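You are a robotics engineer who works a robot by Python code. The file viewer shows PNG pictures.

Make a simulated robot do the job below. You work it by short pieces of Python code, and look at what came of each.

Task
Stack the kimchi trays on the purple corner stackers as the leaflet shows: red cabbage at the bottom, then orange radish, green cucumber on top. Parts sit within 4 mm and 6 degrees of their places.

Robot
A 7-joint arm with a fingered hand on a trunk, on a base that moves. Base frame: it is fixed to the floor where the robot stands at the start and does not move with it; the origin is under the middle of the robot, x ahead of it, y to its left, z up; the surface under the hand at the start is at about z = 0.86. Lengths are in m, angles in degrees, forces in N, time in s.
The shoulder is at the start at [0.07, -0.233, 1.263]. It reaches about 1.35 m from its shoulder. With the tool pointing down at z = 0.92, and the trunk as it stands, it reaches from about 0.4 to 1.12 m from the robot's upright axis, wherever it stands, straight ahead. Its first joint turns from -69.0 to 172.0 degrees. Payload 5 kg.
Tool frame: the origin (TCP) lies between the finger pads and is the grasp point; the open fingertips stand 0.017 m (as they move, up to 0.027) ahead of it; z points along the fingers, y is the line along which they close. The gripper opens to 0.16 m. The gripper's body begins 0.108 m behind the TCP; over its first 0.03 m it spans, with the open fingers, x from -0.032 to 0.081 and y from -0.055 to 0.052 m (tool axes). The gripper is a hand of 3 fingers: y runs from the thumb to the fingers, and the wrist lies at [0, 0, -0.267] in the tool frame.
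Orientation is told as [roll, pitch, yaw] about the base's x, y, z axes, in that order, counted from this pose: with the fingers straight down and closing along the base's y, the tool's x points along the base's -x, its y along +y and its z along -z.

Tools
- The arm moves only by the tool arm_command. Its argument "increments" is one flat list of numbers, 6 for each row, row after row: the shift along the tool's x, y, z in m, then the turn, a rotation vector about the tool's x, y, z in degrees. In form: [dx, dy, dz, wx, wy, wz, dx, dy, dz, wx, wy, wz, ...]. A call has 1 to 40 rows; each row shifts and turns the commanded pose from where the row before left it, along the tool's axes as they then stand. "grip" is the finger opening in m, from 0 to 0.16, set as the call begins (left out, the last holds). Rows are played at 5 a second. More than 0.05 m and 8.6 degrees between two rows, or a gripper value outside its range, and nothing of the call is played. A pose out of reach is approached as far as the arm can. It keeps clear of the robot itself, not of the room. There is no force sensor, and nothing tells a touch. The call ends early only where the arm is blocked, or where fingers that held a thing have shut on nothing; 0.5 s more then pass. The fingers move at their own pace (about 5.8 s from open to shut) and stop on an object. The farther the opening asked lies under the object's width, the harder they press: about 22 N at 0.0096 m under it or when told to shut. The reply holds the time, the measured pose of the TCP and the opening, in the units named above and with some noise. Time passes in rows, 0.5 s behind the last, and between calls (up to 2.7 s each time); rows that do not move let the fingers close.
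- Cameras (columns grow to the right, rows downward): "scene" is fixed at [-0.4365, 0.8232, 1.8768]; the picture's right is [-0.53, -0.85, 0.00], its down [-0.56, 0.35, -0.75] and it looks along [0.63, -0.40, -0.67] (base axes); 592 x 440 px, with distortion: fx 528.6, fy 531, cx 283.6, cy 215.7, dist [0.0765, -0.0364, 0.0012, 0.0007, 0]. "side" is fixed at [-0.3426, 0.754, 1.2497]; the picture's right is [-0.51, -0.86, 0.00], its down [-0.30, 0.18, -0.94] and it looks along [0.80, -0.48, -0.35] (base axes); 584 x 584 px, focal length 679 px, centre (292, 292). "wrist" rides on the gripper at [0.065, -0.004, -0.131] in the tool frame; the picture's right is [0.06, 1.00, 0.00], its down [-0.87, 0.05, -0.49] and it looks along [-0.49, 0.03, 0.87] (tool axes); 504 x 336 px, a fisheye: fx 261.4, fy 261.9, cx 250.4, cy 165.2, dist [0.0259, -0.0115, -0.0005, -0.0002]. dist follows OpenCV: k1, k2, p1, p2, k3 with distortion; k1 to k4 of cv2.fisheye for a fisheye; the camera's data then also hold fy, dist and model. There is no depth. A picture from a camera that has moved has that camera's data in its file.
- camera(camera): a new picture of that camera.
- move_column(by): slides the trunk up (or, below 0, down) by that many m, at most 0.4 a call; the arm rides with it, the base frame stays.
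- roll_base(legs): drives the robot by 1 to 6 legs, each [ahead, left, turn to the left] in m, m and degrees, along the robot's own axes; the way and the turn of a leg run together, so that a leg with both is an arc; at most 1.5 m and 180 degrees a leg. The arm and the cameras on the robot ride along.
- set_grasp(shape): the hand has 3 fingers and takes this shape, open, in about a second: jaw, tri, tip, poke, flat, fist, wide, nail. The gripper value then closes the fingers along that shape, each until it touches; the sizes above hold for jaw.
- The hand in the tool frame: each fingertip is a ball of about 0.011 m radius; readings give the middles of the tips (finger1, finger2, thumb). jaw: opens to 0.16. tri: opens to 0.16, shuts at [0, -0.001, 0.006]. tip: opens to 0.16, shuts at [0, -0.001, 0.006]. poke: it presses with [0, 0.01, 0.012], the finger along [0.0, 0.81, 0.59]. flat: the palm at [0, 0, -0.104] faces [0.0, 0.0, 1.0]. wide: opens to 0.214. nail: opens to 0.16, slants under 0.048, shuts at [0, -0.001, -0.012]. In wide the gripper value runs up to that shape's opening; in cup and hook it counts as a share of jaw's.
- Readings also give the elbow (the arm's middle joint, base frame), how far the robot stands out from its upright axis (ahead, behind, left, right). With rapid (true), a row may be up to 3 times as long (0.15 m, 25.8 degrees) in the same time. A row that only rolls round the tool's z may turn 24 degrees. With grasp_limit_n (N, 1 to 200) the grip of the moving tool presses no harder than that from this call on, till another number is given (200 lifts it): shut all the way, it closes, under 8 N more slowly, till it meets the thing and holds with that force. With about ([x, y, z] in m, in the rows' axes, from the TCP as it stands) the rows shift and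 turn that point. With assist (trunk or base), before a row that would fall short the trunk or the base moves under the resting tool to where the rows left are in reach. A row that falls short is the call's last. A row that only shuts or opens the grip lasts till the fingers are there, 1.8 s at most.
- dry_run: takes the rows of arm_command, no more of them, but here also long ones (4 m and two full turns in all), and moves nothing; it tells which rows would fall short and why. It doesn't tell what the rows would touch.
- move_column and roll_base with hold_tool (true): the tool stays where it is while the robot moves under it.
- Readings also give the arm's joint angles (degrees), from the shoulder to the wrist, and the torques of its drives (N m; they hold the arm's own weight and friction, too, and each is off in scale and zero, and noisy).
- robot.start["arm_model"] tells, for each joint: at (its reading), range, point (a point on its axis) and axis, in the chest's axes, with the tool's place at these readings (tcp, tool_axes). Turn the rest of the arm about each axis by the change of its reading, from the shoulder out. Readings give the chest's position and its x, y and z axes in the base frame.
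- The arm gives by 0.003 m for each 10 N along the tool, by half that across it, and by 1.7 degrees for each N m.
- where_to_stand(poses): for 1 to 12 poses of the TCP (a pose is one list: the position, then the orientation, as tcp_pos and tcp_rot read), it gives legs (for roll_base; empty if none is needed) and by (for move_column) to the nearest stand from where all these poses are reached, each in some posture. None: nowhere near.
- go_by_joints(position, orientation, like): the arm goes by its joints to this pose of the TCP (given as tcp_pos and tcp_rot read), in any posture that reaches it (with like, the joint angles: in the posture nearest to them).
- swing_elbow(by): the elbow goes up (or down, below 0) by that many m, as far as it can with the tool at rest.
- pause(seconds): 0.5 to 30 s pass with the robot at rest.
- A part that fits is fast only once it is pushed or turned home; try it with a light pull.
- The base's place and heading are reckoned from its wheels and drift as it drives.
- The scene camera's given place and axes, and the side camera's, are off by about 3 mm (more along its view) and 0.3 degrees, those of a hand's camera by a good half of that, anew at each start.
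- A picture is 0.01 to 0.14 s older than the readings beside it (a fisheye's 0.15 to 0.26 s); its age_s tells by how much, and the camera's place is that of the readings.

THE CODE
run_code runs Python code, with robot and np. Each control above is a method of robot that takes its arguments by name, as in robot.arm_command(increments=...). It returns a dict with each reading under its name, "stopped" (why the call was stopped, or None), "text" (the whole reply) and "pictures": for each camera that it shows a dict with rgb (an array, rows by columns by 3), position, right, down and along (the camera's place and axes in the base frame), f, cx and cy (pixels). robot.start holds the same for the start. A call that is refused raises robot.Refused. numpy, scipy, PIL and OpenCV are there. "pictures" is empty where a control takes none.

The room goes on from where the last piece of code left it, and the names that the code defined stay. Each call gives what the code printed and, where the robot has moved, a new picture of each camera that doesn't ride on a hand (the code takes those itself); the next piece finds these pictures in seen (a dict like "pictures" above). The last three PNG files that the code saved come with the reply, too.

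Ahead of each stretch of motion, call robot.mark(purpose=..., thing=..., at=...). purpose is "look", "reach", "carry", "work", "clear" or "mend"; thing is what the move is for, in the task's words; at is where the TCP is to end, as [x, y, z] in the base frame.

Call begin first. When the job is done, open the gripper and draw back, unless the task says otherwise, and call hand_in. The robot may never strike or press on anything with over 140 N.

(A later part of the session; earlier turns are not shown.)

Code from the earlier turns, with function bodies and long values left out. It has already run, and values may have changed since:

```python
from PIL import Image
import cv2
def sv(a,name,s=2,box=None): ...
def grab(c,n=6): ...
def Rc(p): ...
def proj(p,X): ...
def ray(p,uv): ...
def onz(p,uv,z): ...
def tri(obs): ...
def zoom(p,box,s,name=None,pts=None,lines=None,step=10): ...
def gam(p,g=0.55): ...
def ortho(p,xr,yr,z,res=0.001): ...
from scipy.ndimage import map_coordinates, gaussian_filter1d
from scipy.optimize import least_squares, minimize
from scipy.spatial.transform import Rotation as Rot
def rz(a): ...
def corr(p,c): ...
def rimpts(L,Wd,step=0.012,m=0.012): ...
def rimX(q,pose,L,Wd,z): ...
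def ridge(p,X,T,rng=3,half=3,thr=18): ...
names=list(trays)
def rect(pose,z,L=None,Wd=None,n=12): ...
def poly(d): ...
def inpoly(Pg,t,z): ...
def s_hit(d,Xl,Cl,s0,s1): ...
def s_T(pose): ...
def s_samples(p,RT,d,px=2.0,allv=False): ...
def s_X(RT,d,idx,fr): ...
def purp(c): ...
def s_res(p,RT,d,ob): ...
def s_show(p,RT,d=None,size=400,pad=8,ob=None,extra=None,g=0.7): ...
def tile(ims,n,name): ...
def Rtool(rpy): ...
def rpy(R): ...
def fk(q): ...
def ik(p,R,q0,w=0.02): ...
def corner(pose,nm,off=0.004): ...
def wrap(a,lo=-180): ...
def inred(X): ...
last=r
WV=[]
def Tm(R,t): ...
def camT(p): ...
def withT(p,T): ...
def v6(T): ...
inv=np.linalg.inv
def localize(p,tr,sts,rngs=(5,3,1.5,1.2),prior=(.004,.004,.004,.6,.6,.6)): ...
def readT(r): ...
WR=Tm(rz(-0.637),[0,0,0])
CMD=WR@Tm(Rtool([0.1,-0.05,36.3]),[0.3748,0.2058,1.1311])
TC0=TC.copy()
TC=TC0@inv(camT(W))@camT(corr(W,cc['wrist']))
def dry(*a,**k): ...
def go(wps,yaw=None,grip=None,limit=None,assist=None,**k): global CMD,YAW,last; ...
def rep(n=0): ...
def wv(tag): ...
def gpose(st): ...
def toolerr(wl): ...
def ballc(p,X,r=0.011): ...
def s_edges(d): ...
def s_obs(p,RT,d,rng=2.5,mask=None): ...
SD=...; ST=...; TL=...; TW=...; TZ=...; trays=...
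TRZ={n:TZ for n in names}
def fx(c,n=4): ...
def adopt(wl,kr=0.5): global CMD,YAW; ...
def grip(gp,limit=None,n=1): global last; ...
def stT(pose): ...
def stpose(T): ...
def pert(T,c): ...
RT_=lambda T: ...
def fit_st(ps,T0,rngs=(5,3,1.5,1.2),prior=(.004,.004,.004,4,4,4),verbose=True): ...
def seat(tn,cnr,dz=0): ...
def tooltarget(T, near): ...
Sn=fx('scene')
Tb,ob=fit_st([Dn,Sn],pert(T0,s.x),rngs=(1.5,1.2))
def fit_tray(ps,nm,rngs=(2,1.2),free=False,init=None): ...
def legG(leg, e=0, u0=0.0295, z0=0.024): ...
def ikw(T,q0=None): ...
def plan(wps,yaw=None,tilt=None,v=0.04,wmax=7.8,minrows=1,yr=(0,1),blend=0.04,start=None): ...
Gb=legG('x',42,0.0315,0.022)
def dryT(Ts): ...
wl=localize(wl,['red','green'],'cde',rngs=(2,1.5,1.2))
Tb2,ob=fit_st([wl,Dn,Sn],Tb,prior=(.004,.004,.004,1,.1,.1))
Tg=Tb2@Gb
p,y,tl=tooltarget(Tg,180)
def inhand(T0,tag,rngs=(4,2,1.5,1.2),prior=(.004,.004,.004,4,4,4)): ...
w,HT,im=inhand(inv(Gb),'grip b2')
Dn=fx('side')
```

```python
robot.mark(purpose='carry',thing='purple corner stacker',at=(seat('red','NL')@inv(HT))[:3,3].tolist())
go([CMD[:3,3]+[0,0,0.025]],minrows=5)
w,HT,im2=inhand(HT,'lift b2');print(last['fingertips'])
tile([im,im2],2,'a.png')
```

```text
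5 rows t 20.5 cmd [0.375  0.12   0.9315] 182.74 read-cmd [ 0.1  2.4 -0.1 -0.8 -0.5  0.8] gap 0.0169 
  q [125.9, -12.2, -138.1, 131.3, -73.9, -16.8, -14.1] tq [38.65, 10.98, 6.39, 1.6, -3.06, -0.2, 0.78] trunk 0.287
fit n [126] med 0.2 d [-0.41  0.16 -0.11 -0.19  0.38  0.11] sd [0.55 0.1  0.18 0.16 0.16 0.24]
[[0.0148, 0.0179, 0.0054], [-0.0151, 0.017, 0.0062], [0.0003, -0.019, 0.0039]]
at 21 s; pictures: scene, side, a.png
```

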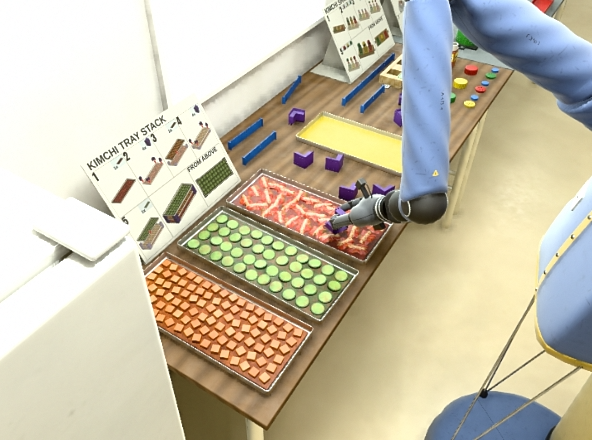

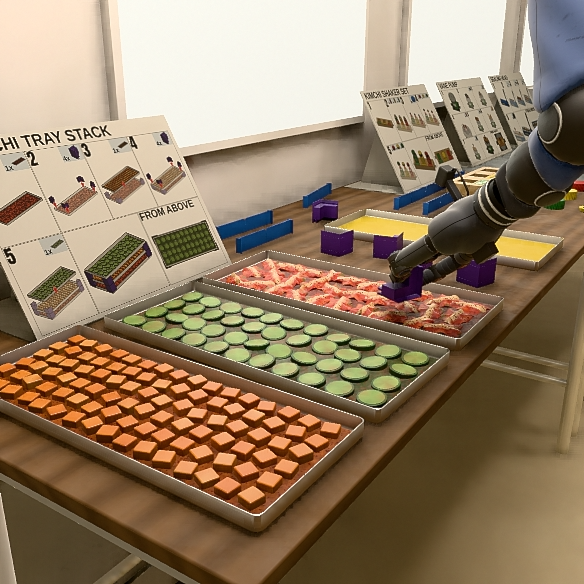

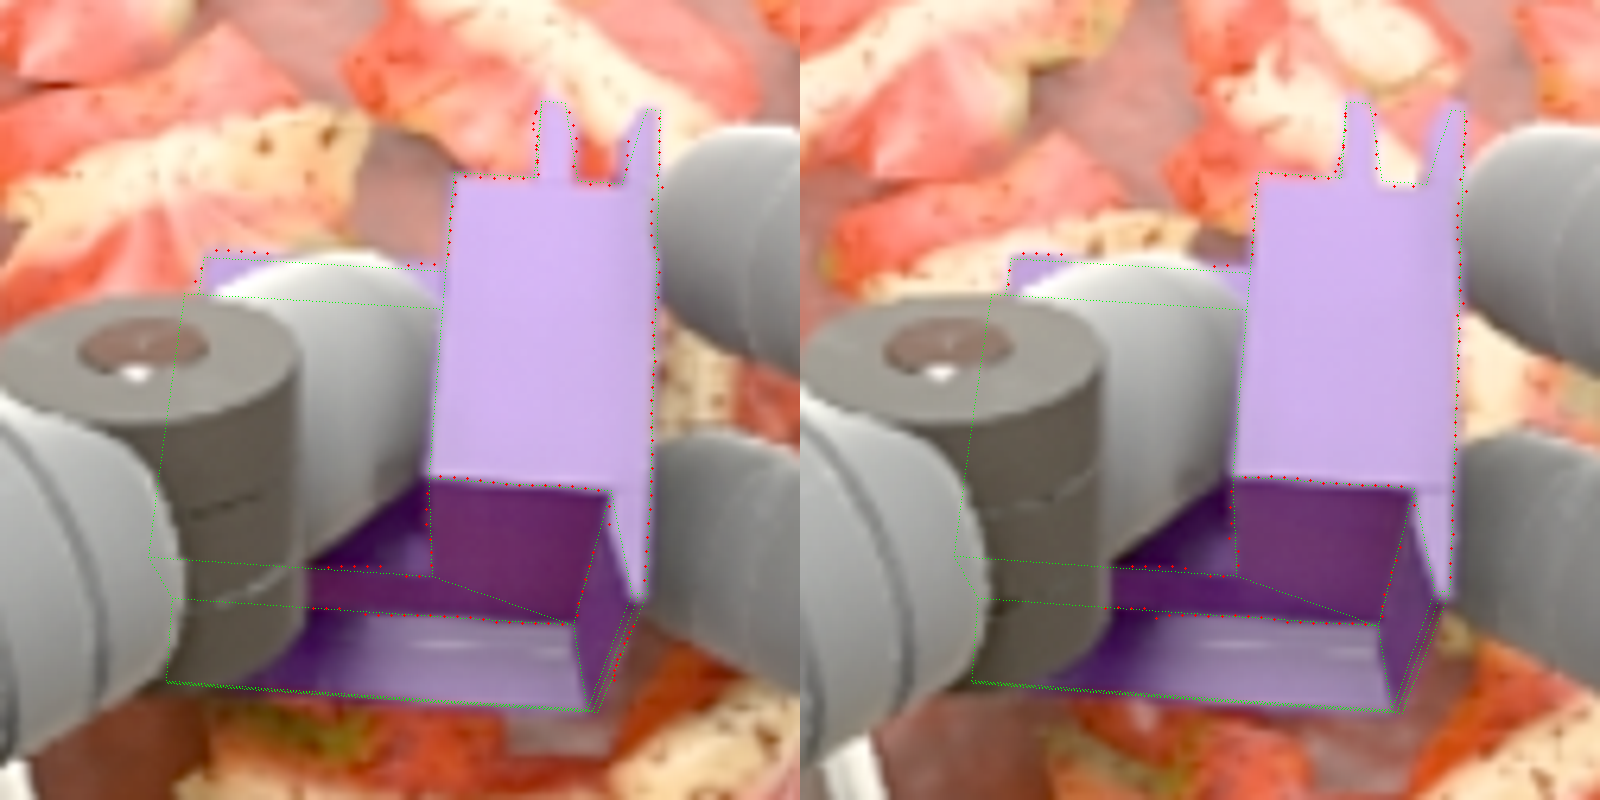

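```python
p,y,tl=tooltarget(seat('red','NL',0.018)@inv(HT),110)
wps=[CMD[:3,3]+[-0.015,0,0.02],np.r_[p[:2],0.945],p]
if dry(wps,y,tilt=tl,yr=(.05,.85),blend=0.03):
    go(wps,y,tilt=tl,yr=(.05,.85),blend=0.03)
    w,HT,im=inhand(HT,'hover NL1');Dn=fx('side');Sn=fx('scene')
    wl=localize(w,names,'',rngs=(8,5,3,1.5,1.2));print('vis-cmd',toolerr(wl))
    Tb=camT(wl)@inv(TC)@HT
    zoom(w,(0,0,504,336),3,'a.png',lines=[proj(wl,rect(trays[n],TZ,n=40)) for n in names],pts=proj(wl,s_samples(wl,RT_(Tb),SD,allv=True))[::8],step=50)
    tile([s_show(q,RT_(Tb),size=800,pad=15) for q in (Dn,Sn)],2,'b.png')
```

```text
17 rows: every row is in reach
17 rows t 24.3 cmd [0.2638 0.1102 0.9134] 115.78 read-cmd [-1.7  0.1 -0.8 -1.  -0.5  0.8] gap 0.015 
  q [107.6, 49.5, -124.2, 136.4, -27.4, -6.7, -3.6] tq [36.74, -4.94, 16.14, 4.81, 2.21, 0.01, 0.73] trunk 0.287
fit n [132] med 0.24 d [ 2.98 -0.49  0.71  0.23  0.08  0.71] sd [0.6  0.12 0.2  0.15 0.15 0.3 ]
loc n 56 med 0.11 inl 0.84 [ -5.3942  15.6142 -24.7485  -1.6008  -2.125   -0.1502]
vis-cmd [  8.486  -17.9697  19.2077  -1.8966  -0.0549   1.871 ]
at 24 s; pictures: scene, side, a.png, b.png
```

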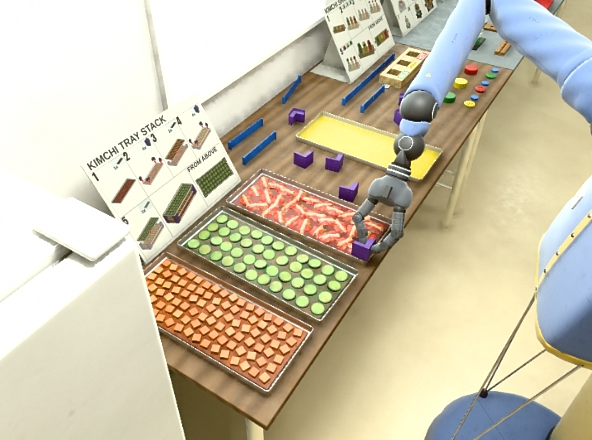

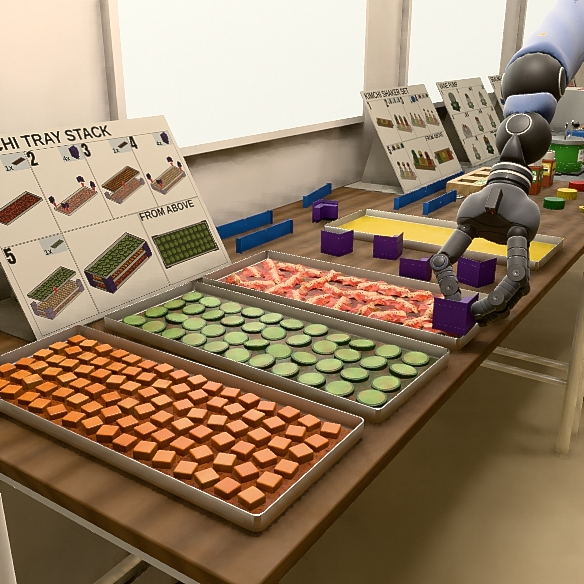

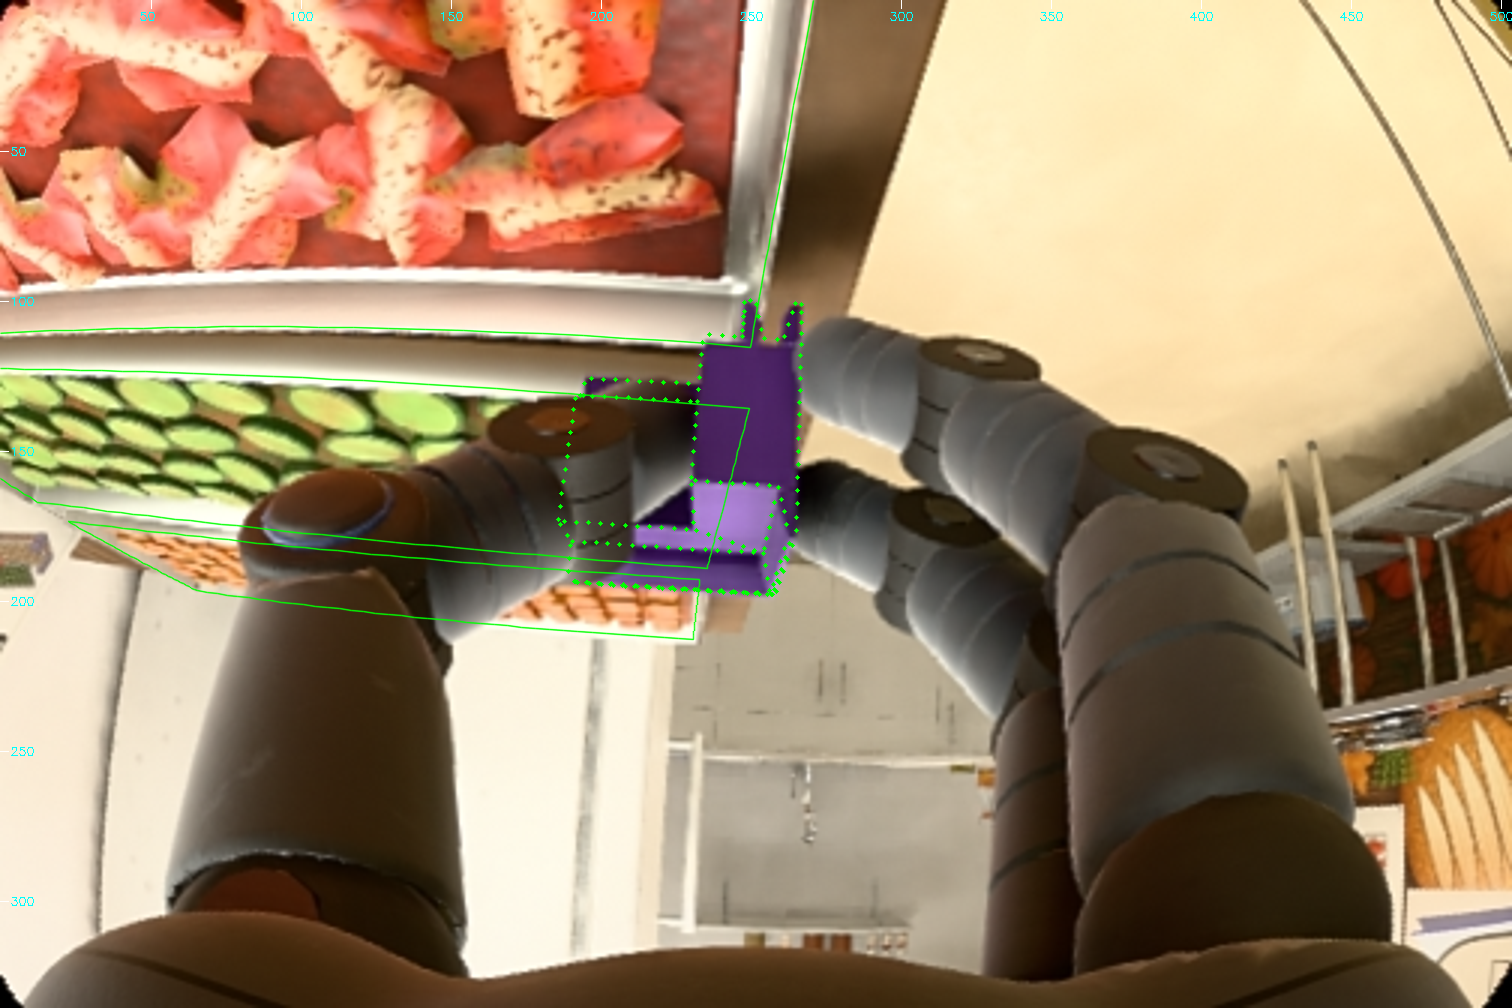

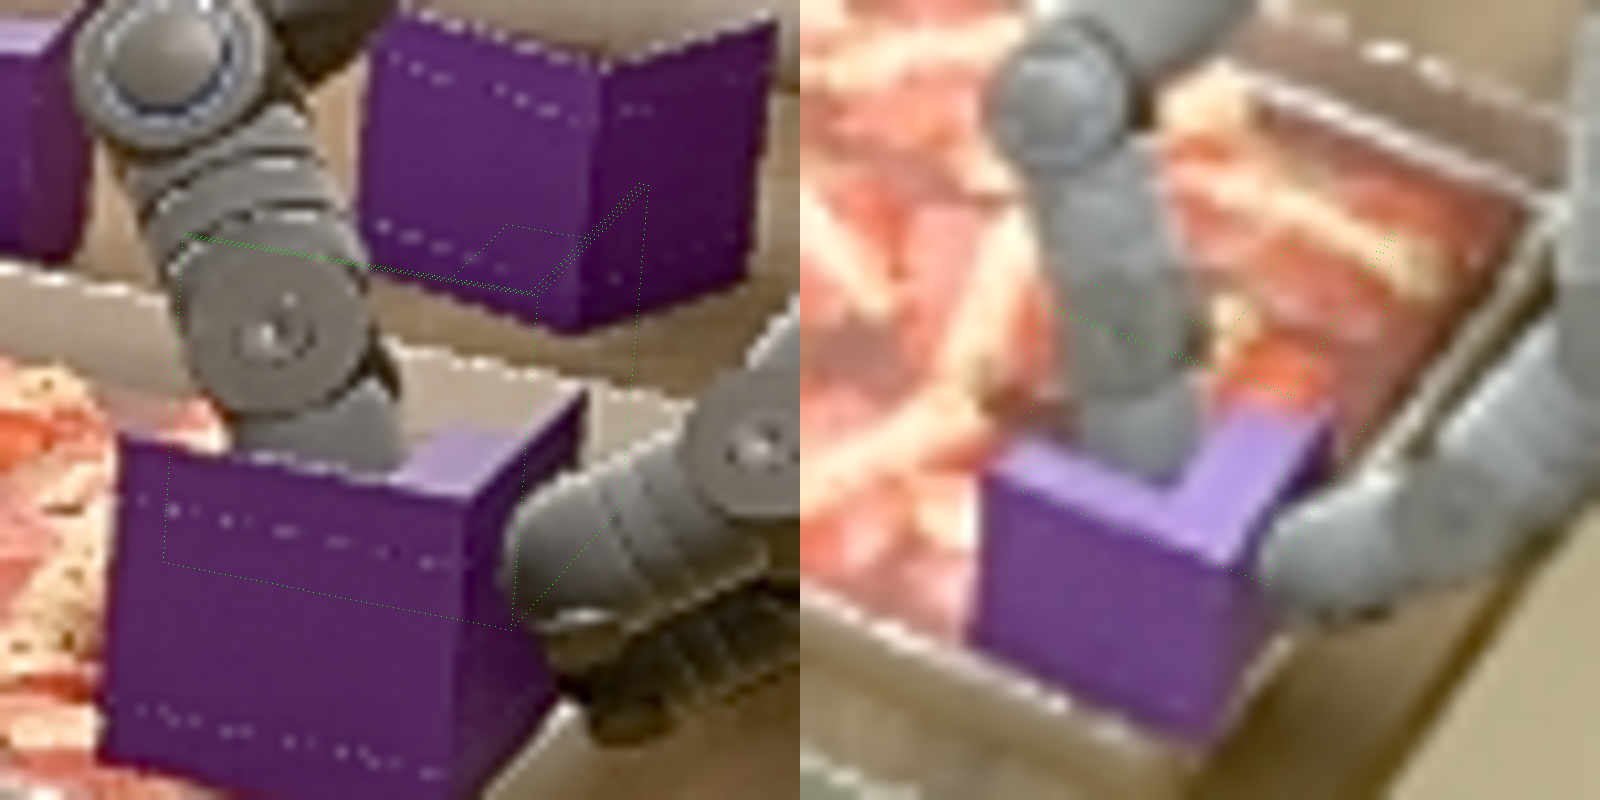

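```python
print(last['fingertips'])
Tb,ob=fit_st([Dn,Sn],CMD@HT,rngs=(2.5,2,1.5,1.2),prior=(.004,.004,.004,1,1,1))
def relseat(T,tn,cnr):
    Dl=inv(seat(tn,cnr))@T;q=stpose(Dl)
    e=[(Dl@np.r_[x,1])[:3]-x for x in np.array([(.005,.005,0),(.044,.005,0),(.005,.044,0)])]
    print('slot err mm: corner',np.round(e[0]*1e3,1),'x-end',np.round(e[1]*1e3,1),'y-end',np.round(e[2]*1e3,1),'yaw,tilt',np.round(q[3:],1))
vr=fit_tray([Dn,Sn],'red');fit_tray([Dn],'red');fit_tray([Sn],'red');trays['red']=vr[:3]
relseat(Tb,'red','NL')
wl=withT(w,Tb@inv(HT)@TC);print(toolerr(wl))
zoom(w,(100,0,330,210),6,'a.png',lines=[proj(wl,rect(trays[n],TZ,n=40)) for n in names],pts=proj(wl,s_samples(wl,RT_(Tb),SD,allv=True))[::8],step=50)
tile([s_show(q,RT_(Tb),size=800,pad=15,ob=o,extra=proj(q,rect(trays['red'],TZ,n=80))) for q,o in zip((Dn,Sn),ob)],2,'b.png')
```

```text
[[0.0148, 0.0179, 0.0054], [-0.0151, 0.017, 0.0062], [0.0005, -0.019, 0.0043]]
fit n [73, 26] med 0.18 d [-2.75 -2.15 -1.79  0.14 -1.33  1.61] sd [0.96 0.37 0.46 0.38 0.48 0.51]
tray red [ 0.493   0.1469 24.6459  0.8772  0.     -0.    ] n [78, 89] med 0.1 inl 0.99
tray red [ 0.4932  0.1471 24.6748  0.8772  0.     -0.    ] n [78] med 0.08 inl 0.99
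tray red [ 0.493   0.1467 24.6268  0.8772 -0.     -0.    ] n [90] med 0.09 inl 0.98
slot err mm: corner [ 1.7 -2.6 16.6] x-end [ 1.7 -1.  17.5] y-end [ 0.1 -2.7 16.8] yaw,tilt [ 2.4  0.4 -1.2]
[-2.5268  1.4986 -1.4033 -1.1501 -0.7027  1.5995]
at 24 s; pictures: a.png, b.png
```

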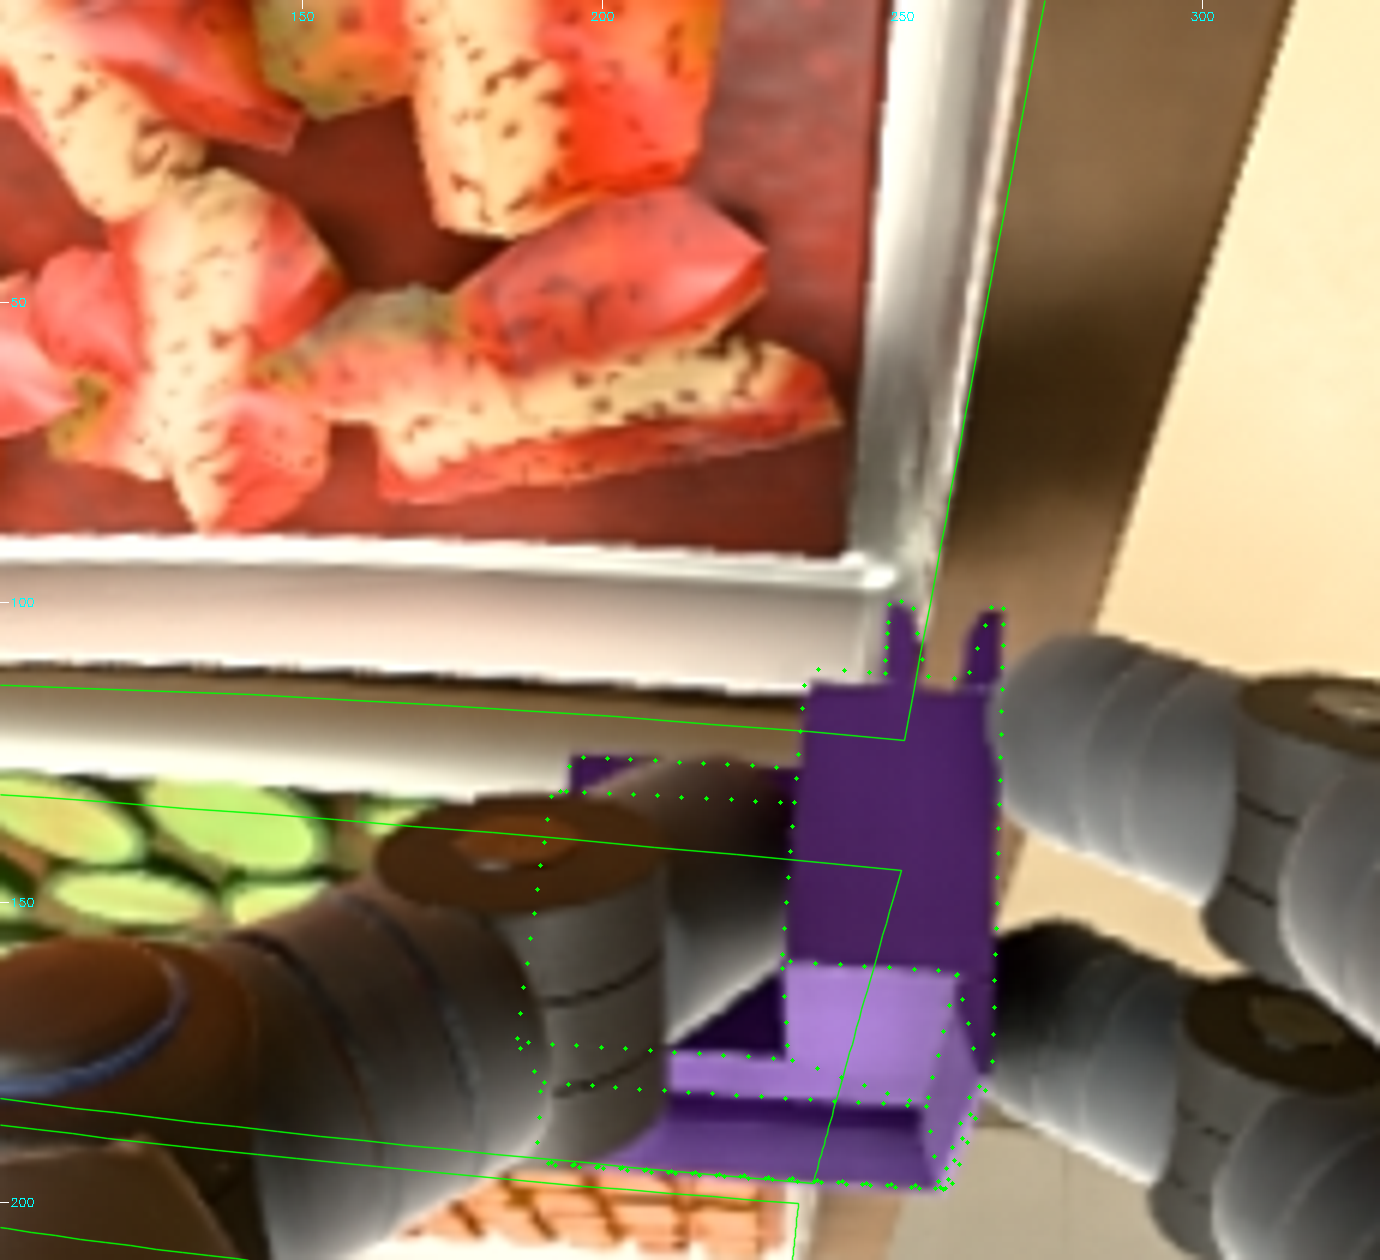

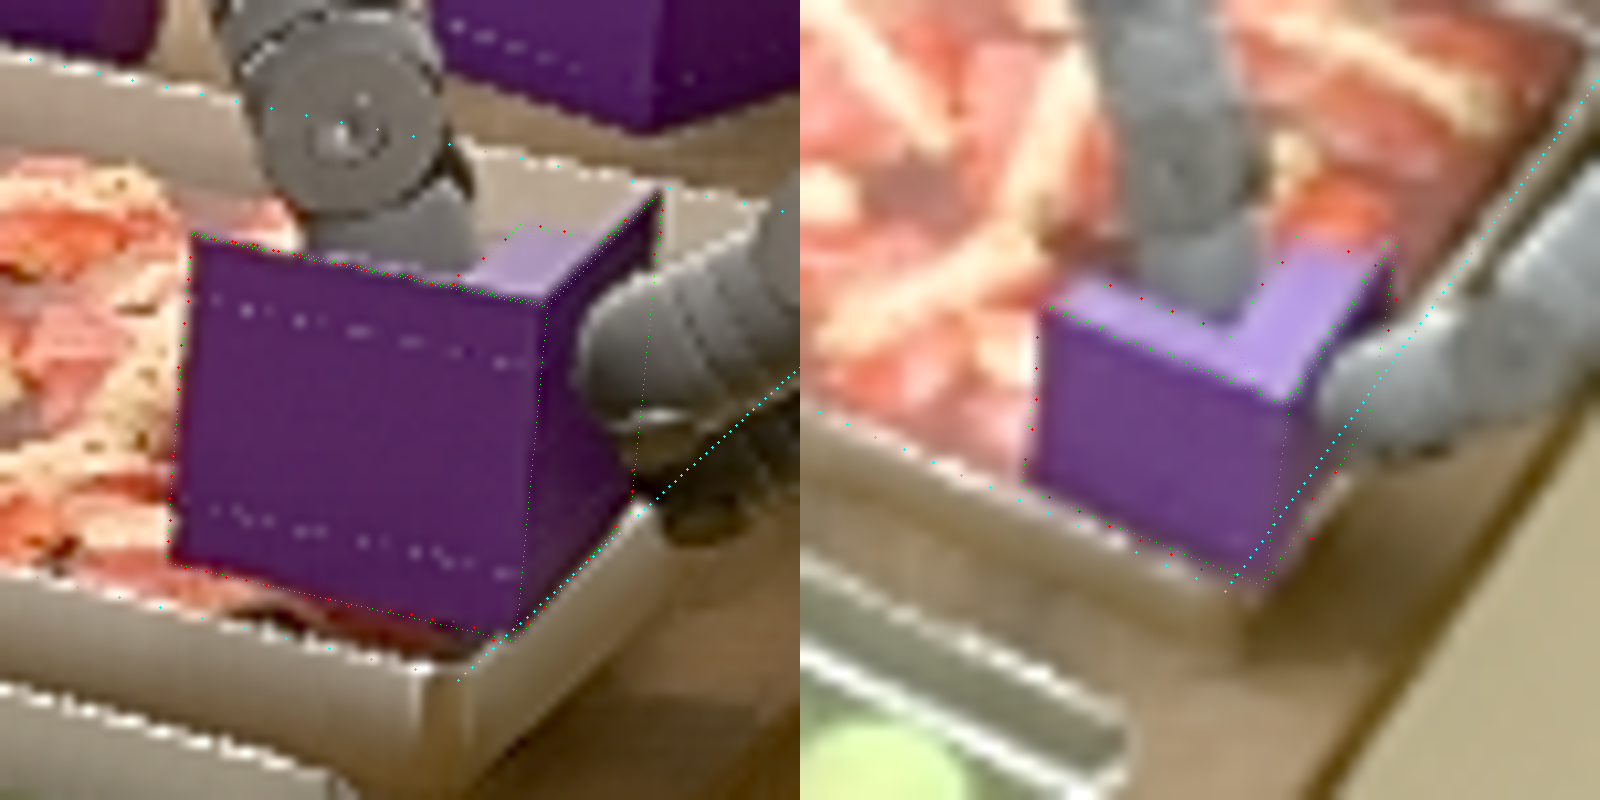

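```python
WT=0.0015
QF=rimpts(TL,TW,step=0.005,m=0.008)
def rim_obs(p,nm,rng,maxd=0.45):
    # far edge of the rim's bright top strip
    X,T=rimX(QF,trays[nm],TL,TW,TRZ[nm]);N=np.cross(T,[0,0,1]);N*=np.sign(((X-p['position'])*N).sum(1))[:,None]
    X=X+N*WT/2;uv=proj(p,X);Hh,Wi=p['rgb'].shape[:2]
    k=(np.linalg.norm(X-p['position'],axis=1)<maxd)&(uv[:,0]>4)&(uv[:,0]<Wi-5)&(uv[:,1]>3)&(uv[:,1]<Hh-30)
    X,T,N,uv=X[k],T[k],N[k],uv[k]
    if not len(X): return X,uv,uv
    t=proj(p,X+T*.001)-uv;t/=np.linalg.norm(t,axis=1)[:,None];n=np.stack([-t[:,1],t[:,0]],-1);n*=np.sign(((proj(p,X+N*.001)-uv)*n).sum(1))[:,None]
    ss=np.arange(-rng-2,rng+2.01,.1);aa=np.arange(-2.5,2.6,.5)
    G=uv[:,None,None]+ss[None,:,None,None]*n[:,None,None]+aa[None,None,:,None]*t[:,None,None]
    im=p['rgb'].astype(float);pr=np.stack([map_coordinates(im[...,c],[G[...,1],G[...,0]],order=1,mode='nearest').mean(2) for c in range(3)],-1)
    lum=pr@[.3,.55,.15];g=-gaussian_filter1d(lum,4,axis=1,order=1)*10;gm=g[:,20:-20];sm=ss[20:-20]
    cin=pr[:,10:-30];okk=(cin.min(-1)>110)&(cin.min(-1)>.66*cin.max(-1))&(purp(pr[:,40:])<.05)&(purp(cin)<.05)
    sc=gm*(gm>=g[:,19:-21])*(gm>g[:,21:-19])*okk*np.exp(-.5*(sm/rng)**2);j=sc.argmax(1);ok=sc.max(1)>14
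    return X[ok],(uv+sm[j][:,None]*n)[ok],n[ok]
def tpert(T,c): return Tm(Rot.from_rotvec(np.radians(c[3:6])).as_matrix()@T[:3,:3],T[:3,3]+c[:3])
def joint(w,tr,sts='',HT0=None,fixed=(),rngs=(5,3,1.5,1.2),c0=None,tp=(.002,.002,.002,.5,.5,.5),hp=(.001,.001,.001,1,1,1)):
    c=np.zeros(12)
    if c0 is not None: c[:6]=c0
    for rg in rngs:
        Tt=tpert(w['cmd'],c);q=withT(w,Tt@TC)
        ro=[rim_obs(q,nm,rg) for nm in tr];ro=[o for o in ro if len(o[0])]
        so=[(k,s_obs(q,s_T(ST[k]),SD,rg)) for k in sts]
        if HT0 is not None:
            Ts=Tt@pert(HT0,c[6:]);ho=s_obs(q,RT_(Ts),SD,min(rg,3));fo=[s_obs(f,RT_(Ts),SD,min(rg,2)) for f in fixed]
        def res(c,split=False):
            Tt=tpert(w['cmd'],c);q=withT(w,Tt@TC)
            r=[((proj(q,X)-o)*n).sum(1)/.4 for X,o,n in ro]+[s_res(q,s_T(ST[k]),SD,ob)/.5 for k,ob in so]
            if HT0 is not None:
                Ts=RT_(Tt@pert(HT0,c[6:]));r+=[s_res(q,Ts,SD,ho)/.6]+[s_res(f,Ts,SD,o)/.4 for f,o in zip(fixed,fo)]
            return r if split else np.concatenate(r+[c/np.r_[tp,hp]]*3)
        s=least_squares(res,c,loss='cauchy',f_scale=max(1,rg/1.2),x_scale='jac');c=s.x
    sc=np.array([1e3,1e3,1e3,1,1,1]*2)
    print('joint',[(len(r),round(float(np.median(abs(r))),2),round(float(np.mean(abs(r)<2)),2)) for r in res(c,True) if len(r)],'\n  tool',np.round((c*sc)[:6],2),'hand',np.round((c*sc)[6:],2))
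    return withT(w,tpert(w['cmd'],c)@TC),(None if HT0 is None else pert(HT0,c[6:]))
def wshow(wl,name,tr,Ts=(),box=(0,0,504,336),s=2.5):
    pts=np.concatenate([proj(wl,s_samples(wl,RT_(T),SD,allv=True))[::8] for T in Ts]) if len(Ts) else None
    im=zoom(wl,box,s,step=0);x0,y0=box[:2]
    for u,v in np.concatenate([proj(wl,rect(trays[n],TRZ[n],n=70)) for n in tr]+([pts] if pts is not None else [])):
        cv2.circle(im,(int(round((u-x0+.5)*s-.5)),int(round((v-y0+.5)*s-.5))),1,(0,255,0),-1)
    if name: Image.fromarray(im).save(name)
    return im
HTp,_=fit_st([withT(WV[-2],TC)],inv(Gb))
wl,HT2=joint(w,['red','green'],HT0=HTp,fixed=(Dn,Sn),c0=[-.0025,0,-.0005,-.6,-.4,.8],rngs=(6,4,2,1.5,1.2))
Tb=camT(wl)@inv(TC)@HT2;relseat(Tb,'red','NL')
wshow(wl,'a.png',['red','green'],[Tb],(100,0,330,210),5)
Image.fromarray(np.hstack([zoom(q,(180,90,290,210),7) for q in WV[-2:]])).save('b.png')
```

```text
fit n [126] med 0.21 d [-1.03  1.58  0.13 -0.66  0.84 -0.74] sd [0.61 0.1  0.19 0.16 0.16 0.25]
joint [(60, 0.39, 1.0), (42, 0.48, 1.0), (117, 0.54, 0.98), (74, 0.59, 0.95), (25, 1.51, 0.68)] 
  tool [-4.55  4.9   0.33  0.17 -0.09  0.52] hand [ 2.29 -1.75  0.37 -0.12 -0.23  3.24]
slot err mm: corner [-2.7 -4.5 18.8] x-end [-2.8 -1.8 18.9] y-end [-5.4 -4.6 18.8] yaw,tilt [ 3.9 -0.  -0.2]
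at 24 s; pictures: a.png, b.png
```

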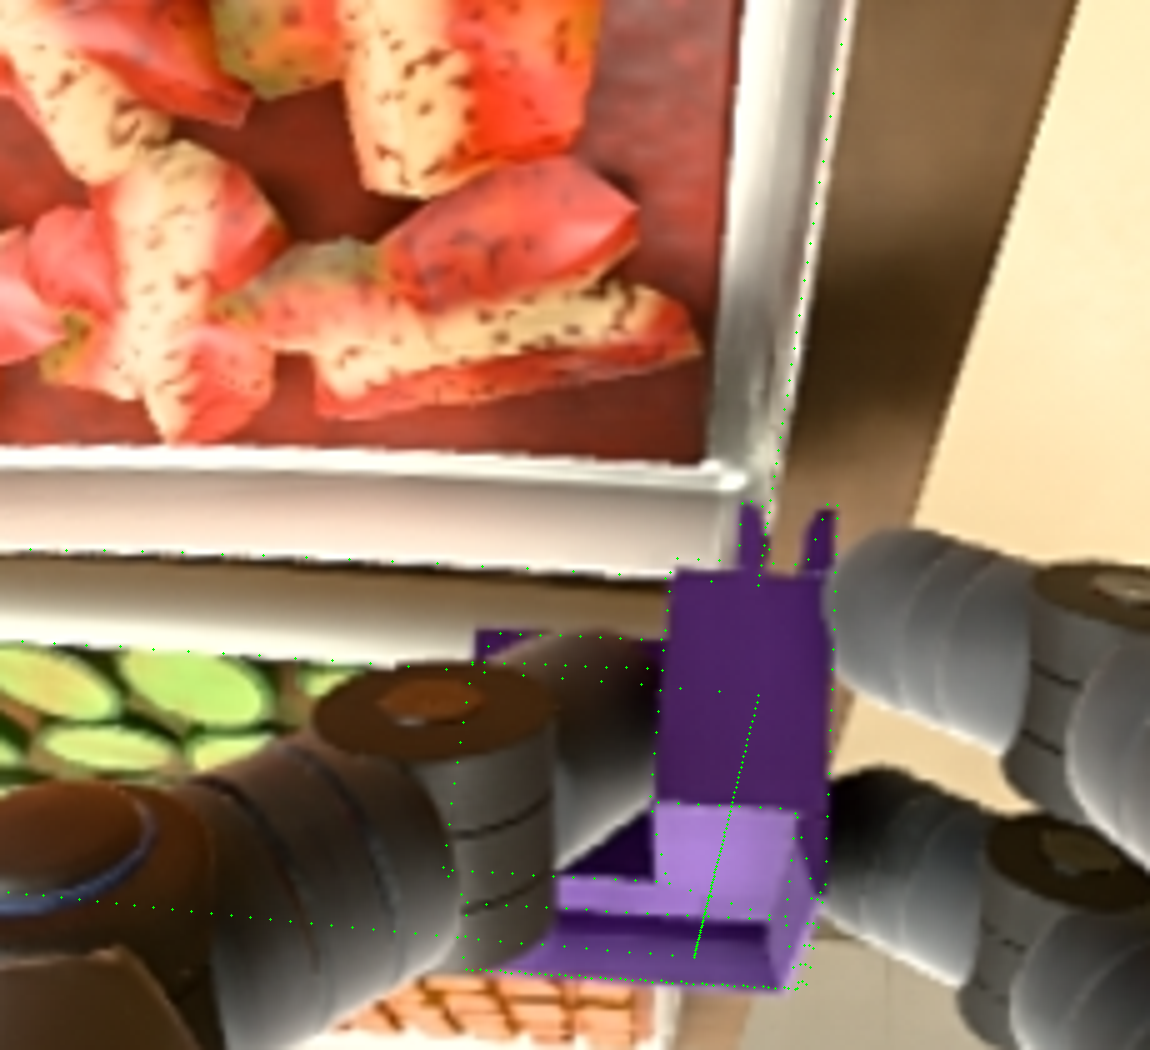

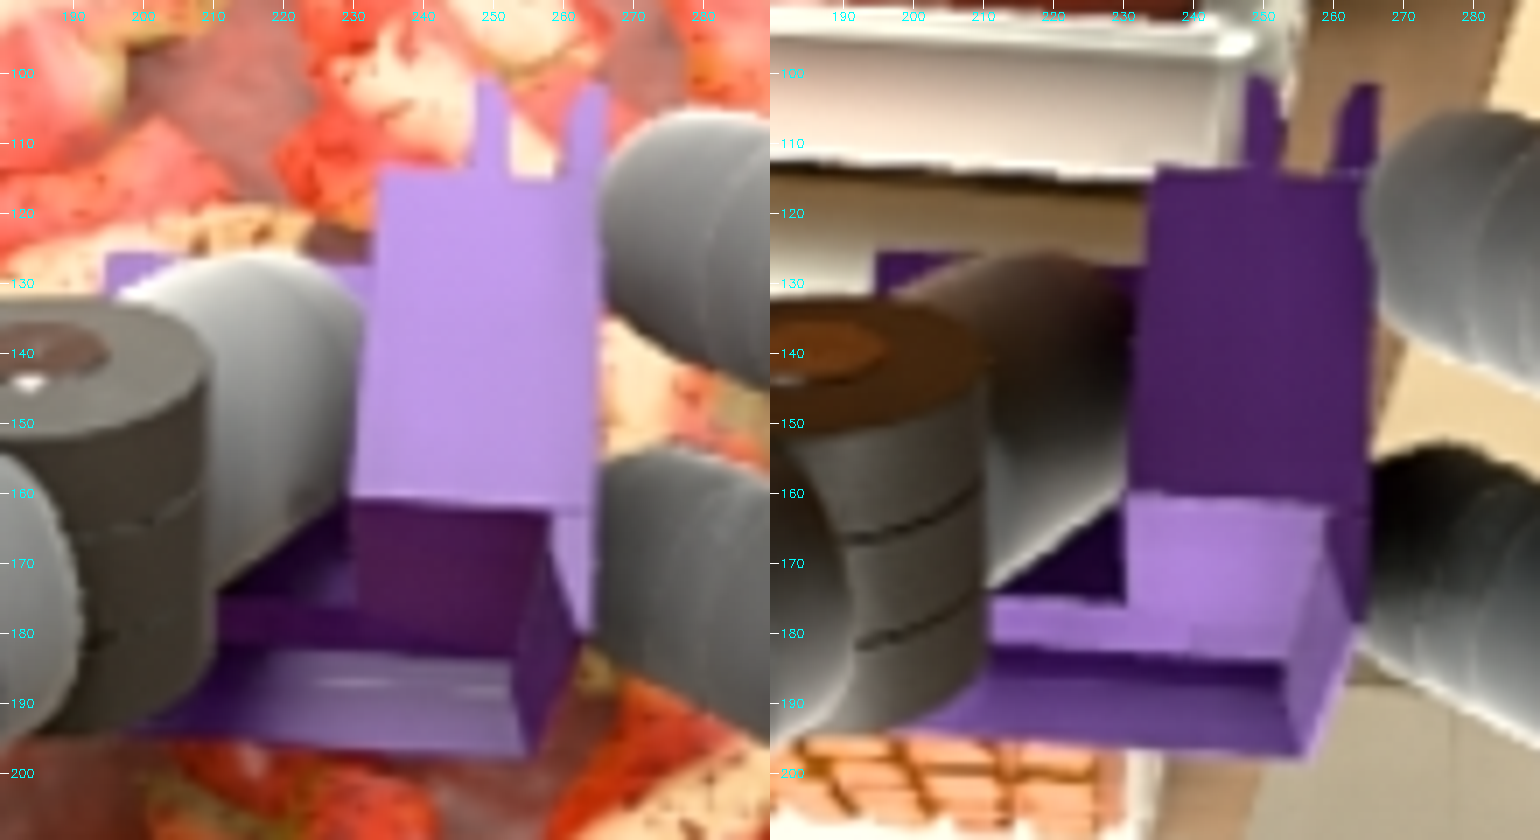

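```python
def joint2(w,tr,sts='',HT0=None,fixed=(),c0=None,rngs=(6,4,2,1.5),hp=(.0007,.0007,.0007,.5,.5,.5)):
    wl,_=joint(w,tr,sts,HT0,fixed,rngs=rngs,c0=c0,hp=(1e-5,1e-5,1e-5,.01,.01,.01))
    if HT0 is None: return wl,None
    return joint(w,tr,sts,HT0,fixed,rngs=(1.2,1.2),c0=toolerr(wl)/[1e3,1e3,1e3,1,1,1],hp=hp)
for H_ in (HTp,HT):
    wl,HT2=joint2(w,['red','green'],HT0=H_,fixed=(Dn,Sn),c0=[-.0025,0.002,0,0,0,.5])
    Tb=camT(wl)@inv(TC)@HT2;relseat(Tb,'red','NL')
wshow(wl,'a.png',['red','green'],[Tb],(100,0,330,210),5)
tile([s_show(q,RT_(Tb),size=700,pad=8,extra=proj(q,rect(trays['red'],TZ,n=80))) for q in (Dn,Sn)],2,'b.png')
```

```text
joint [(55, 0.83, 0.84), (41, 0.48, 1.0), (136, 1.0, 0.9), (76, 0.74, 0.91), (25, 1.53, 0.6)] 
  tool [-4.83  2.67  0.94  0.1   0.81  2.23] hand [ 0. -0. -0. -0. -0. -0.]
joint [(53, 0.7, 0.94), (41, 0.4, 1.0), (135, 0.51, 0.97), (73, 0.66, 0.97), (25, 1.44, 0.64)] 
  tool [-5.01  3.81  0.49  0.12  0.54  1.71] hand [ 1.53 -0.58  0.18  0.28 -0.17  0.64]
slot err mm: corner [-3.3 -4.4 18.8] x-end [-3.3 -2.7 18.7] y-end [-5.  -4.4 18.7] yaw,tilt [ 2.5 -0.2  0.1]
joint [(61, 0.65, 1.0), (42, 0.46, 0.98), (134, 0.33, 0.97), (74, 1.09, 0.76), (25, 2.06, 0.44)] 
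  tool [-5.09  5.46 -0.41  0.38  0.11  0.74] hand [ 0. -0. -0. -0. -0.  0.]
joint [(60, 0.65, 1.0), (41, 0.46, 1.0), (127, 0.49, 0.98), (73, 0.76, 0.97), (25, 1.45, 0.72)] 
  tool [-5.05  5.25 -0.3   0.32  0.09  0.81] hand [ 0.36 -0.59  0.01 -0.18 -0.34  1.28]
slot err mm: corner [-2.7 -3.9 18.5] x-end [-2.8 -1.9 18.5] y-end [-4.7 -4.  18.6] yaw,tilt [2.9 0.1 0.1]
at 24 s; pictures: a.png, b.png
```

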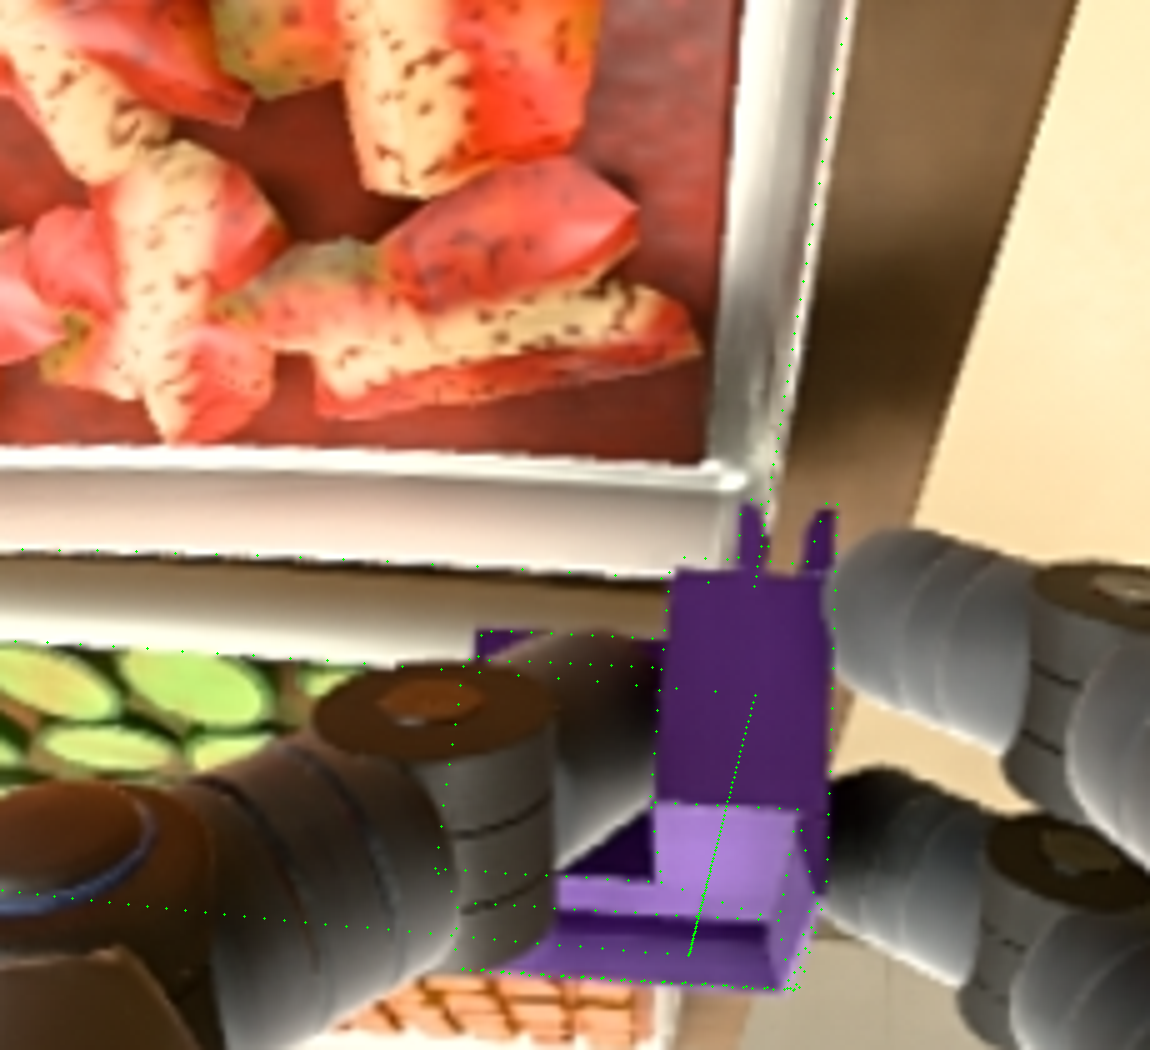

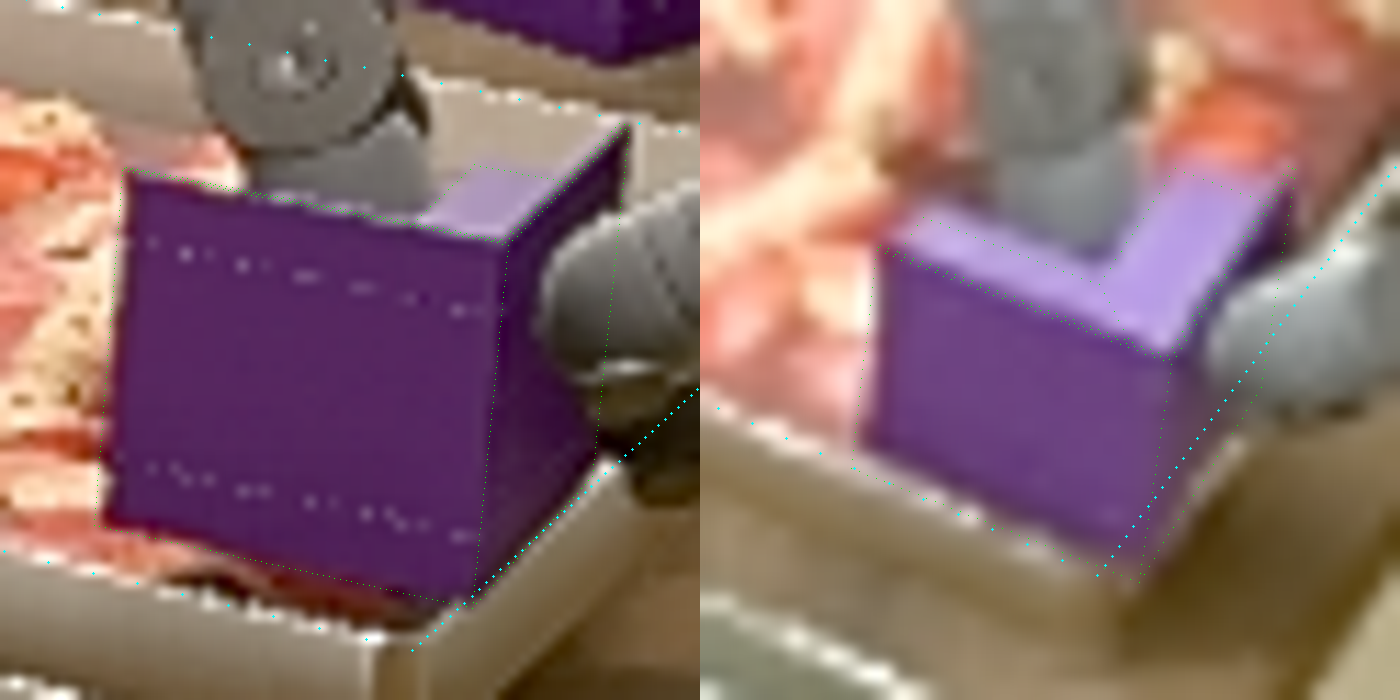

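```python
HT=HT2;adopt(wl,1)
p,y,tl=tooltarget(seat('red','NL',0.0105)@inv(HT),110)
go([p],y,tilt=tl,minrows=3)
w=wv('low NL1');Dn=fx('side');Sn=fx('scene')
wl,HT2=joint2(w,['red','green'],HT0=HT,fixed=(Dn,Sn),rngs=(3,2,1.5))
Tb=camT(wl)@inv(TC)@HT2;relseat(Tb,'red','NL')
def pshow(wl,Tb,tr,fixed=None):
    fixed=(Dn,) if fixed is None else fixed
    Image.fromarray(np.hstack([wshow(wl,None,tr,[Tb],(130,20,350,220),4)]+[s_show(q,RT_(Tb),size=800,pad=10,extra=proj(q,rect(trays[tr[0]],TRZ[tr[0]],n=80))) for q in fixed])).save('a.png')
pshow(wl,Tb,['red','green'])
```

```text
adopt [-5.05  5.25 -0.3   0.32  0.09  0.81]
3 rows t 25.4 cmd [0.2623 0.1139 0.9052] 113.64 read-cmd [ 3.7 -4.4  0.3 -1.2 -0.4 -0.1] gap 0.015 
  q [106.8, 50.0, -124.3, 136.9, -27.1, -9.4, -2.1] tq [35.16, -5.12, 16.55, 5.03, 2.17, 0.09, 0.72] trunk 0.287
joint [(53, 0.34, 0.94), (43, 0.45, 0.98), (124, 0.84, 0.9), (73, 0.93, 0.99), (24, 0.62, 0.79)] 
  tool [ 1.8  -3.67  0.13 -0.67 -0.56 -1.14] hand [ 0.  0. -0. -0.  0.  0.]
joint [(56, 0.32, 1.0), (47, 0.52, 1.0), (129, 0.45, 0.98), (73, 0.77, 0.99), (25, 0.49, 1.0)] 
  tool [ 1.69 -4.1   0.16 -0.78 -0.55 -0.88] hand [ 0.1   0.71 -0.06 -0.32  0.07 -0.45]
slot err mm: corner [ 4.8  1.  10.2] x-end [ 4.8  0.  10.8] y-end [ 5.7  0.9 10.1] yaw,tilt [-1.3 -0.2 -0.9]
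at 25 s; pictures: scene, side, a.png
```

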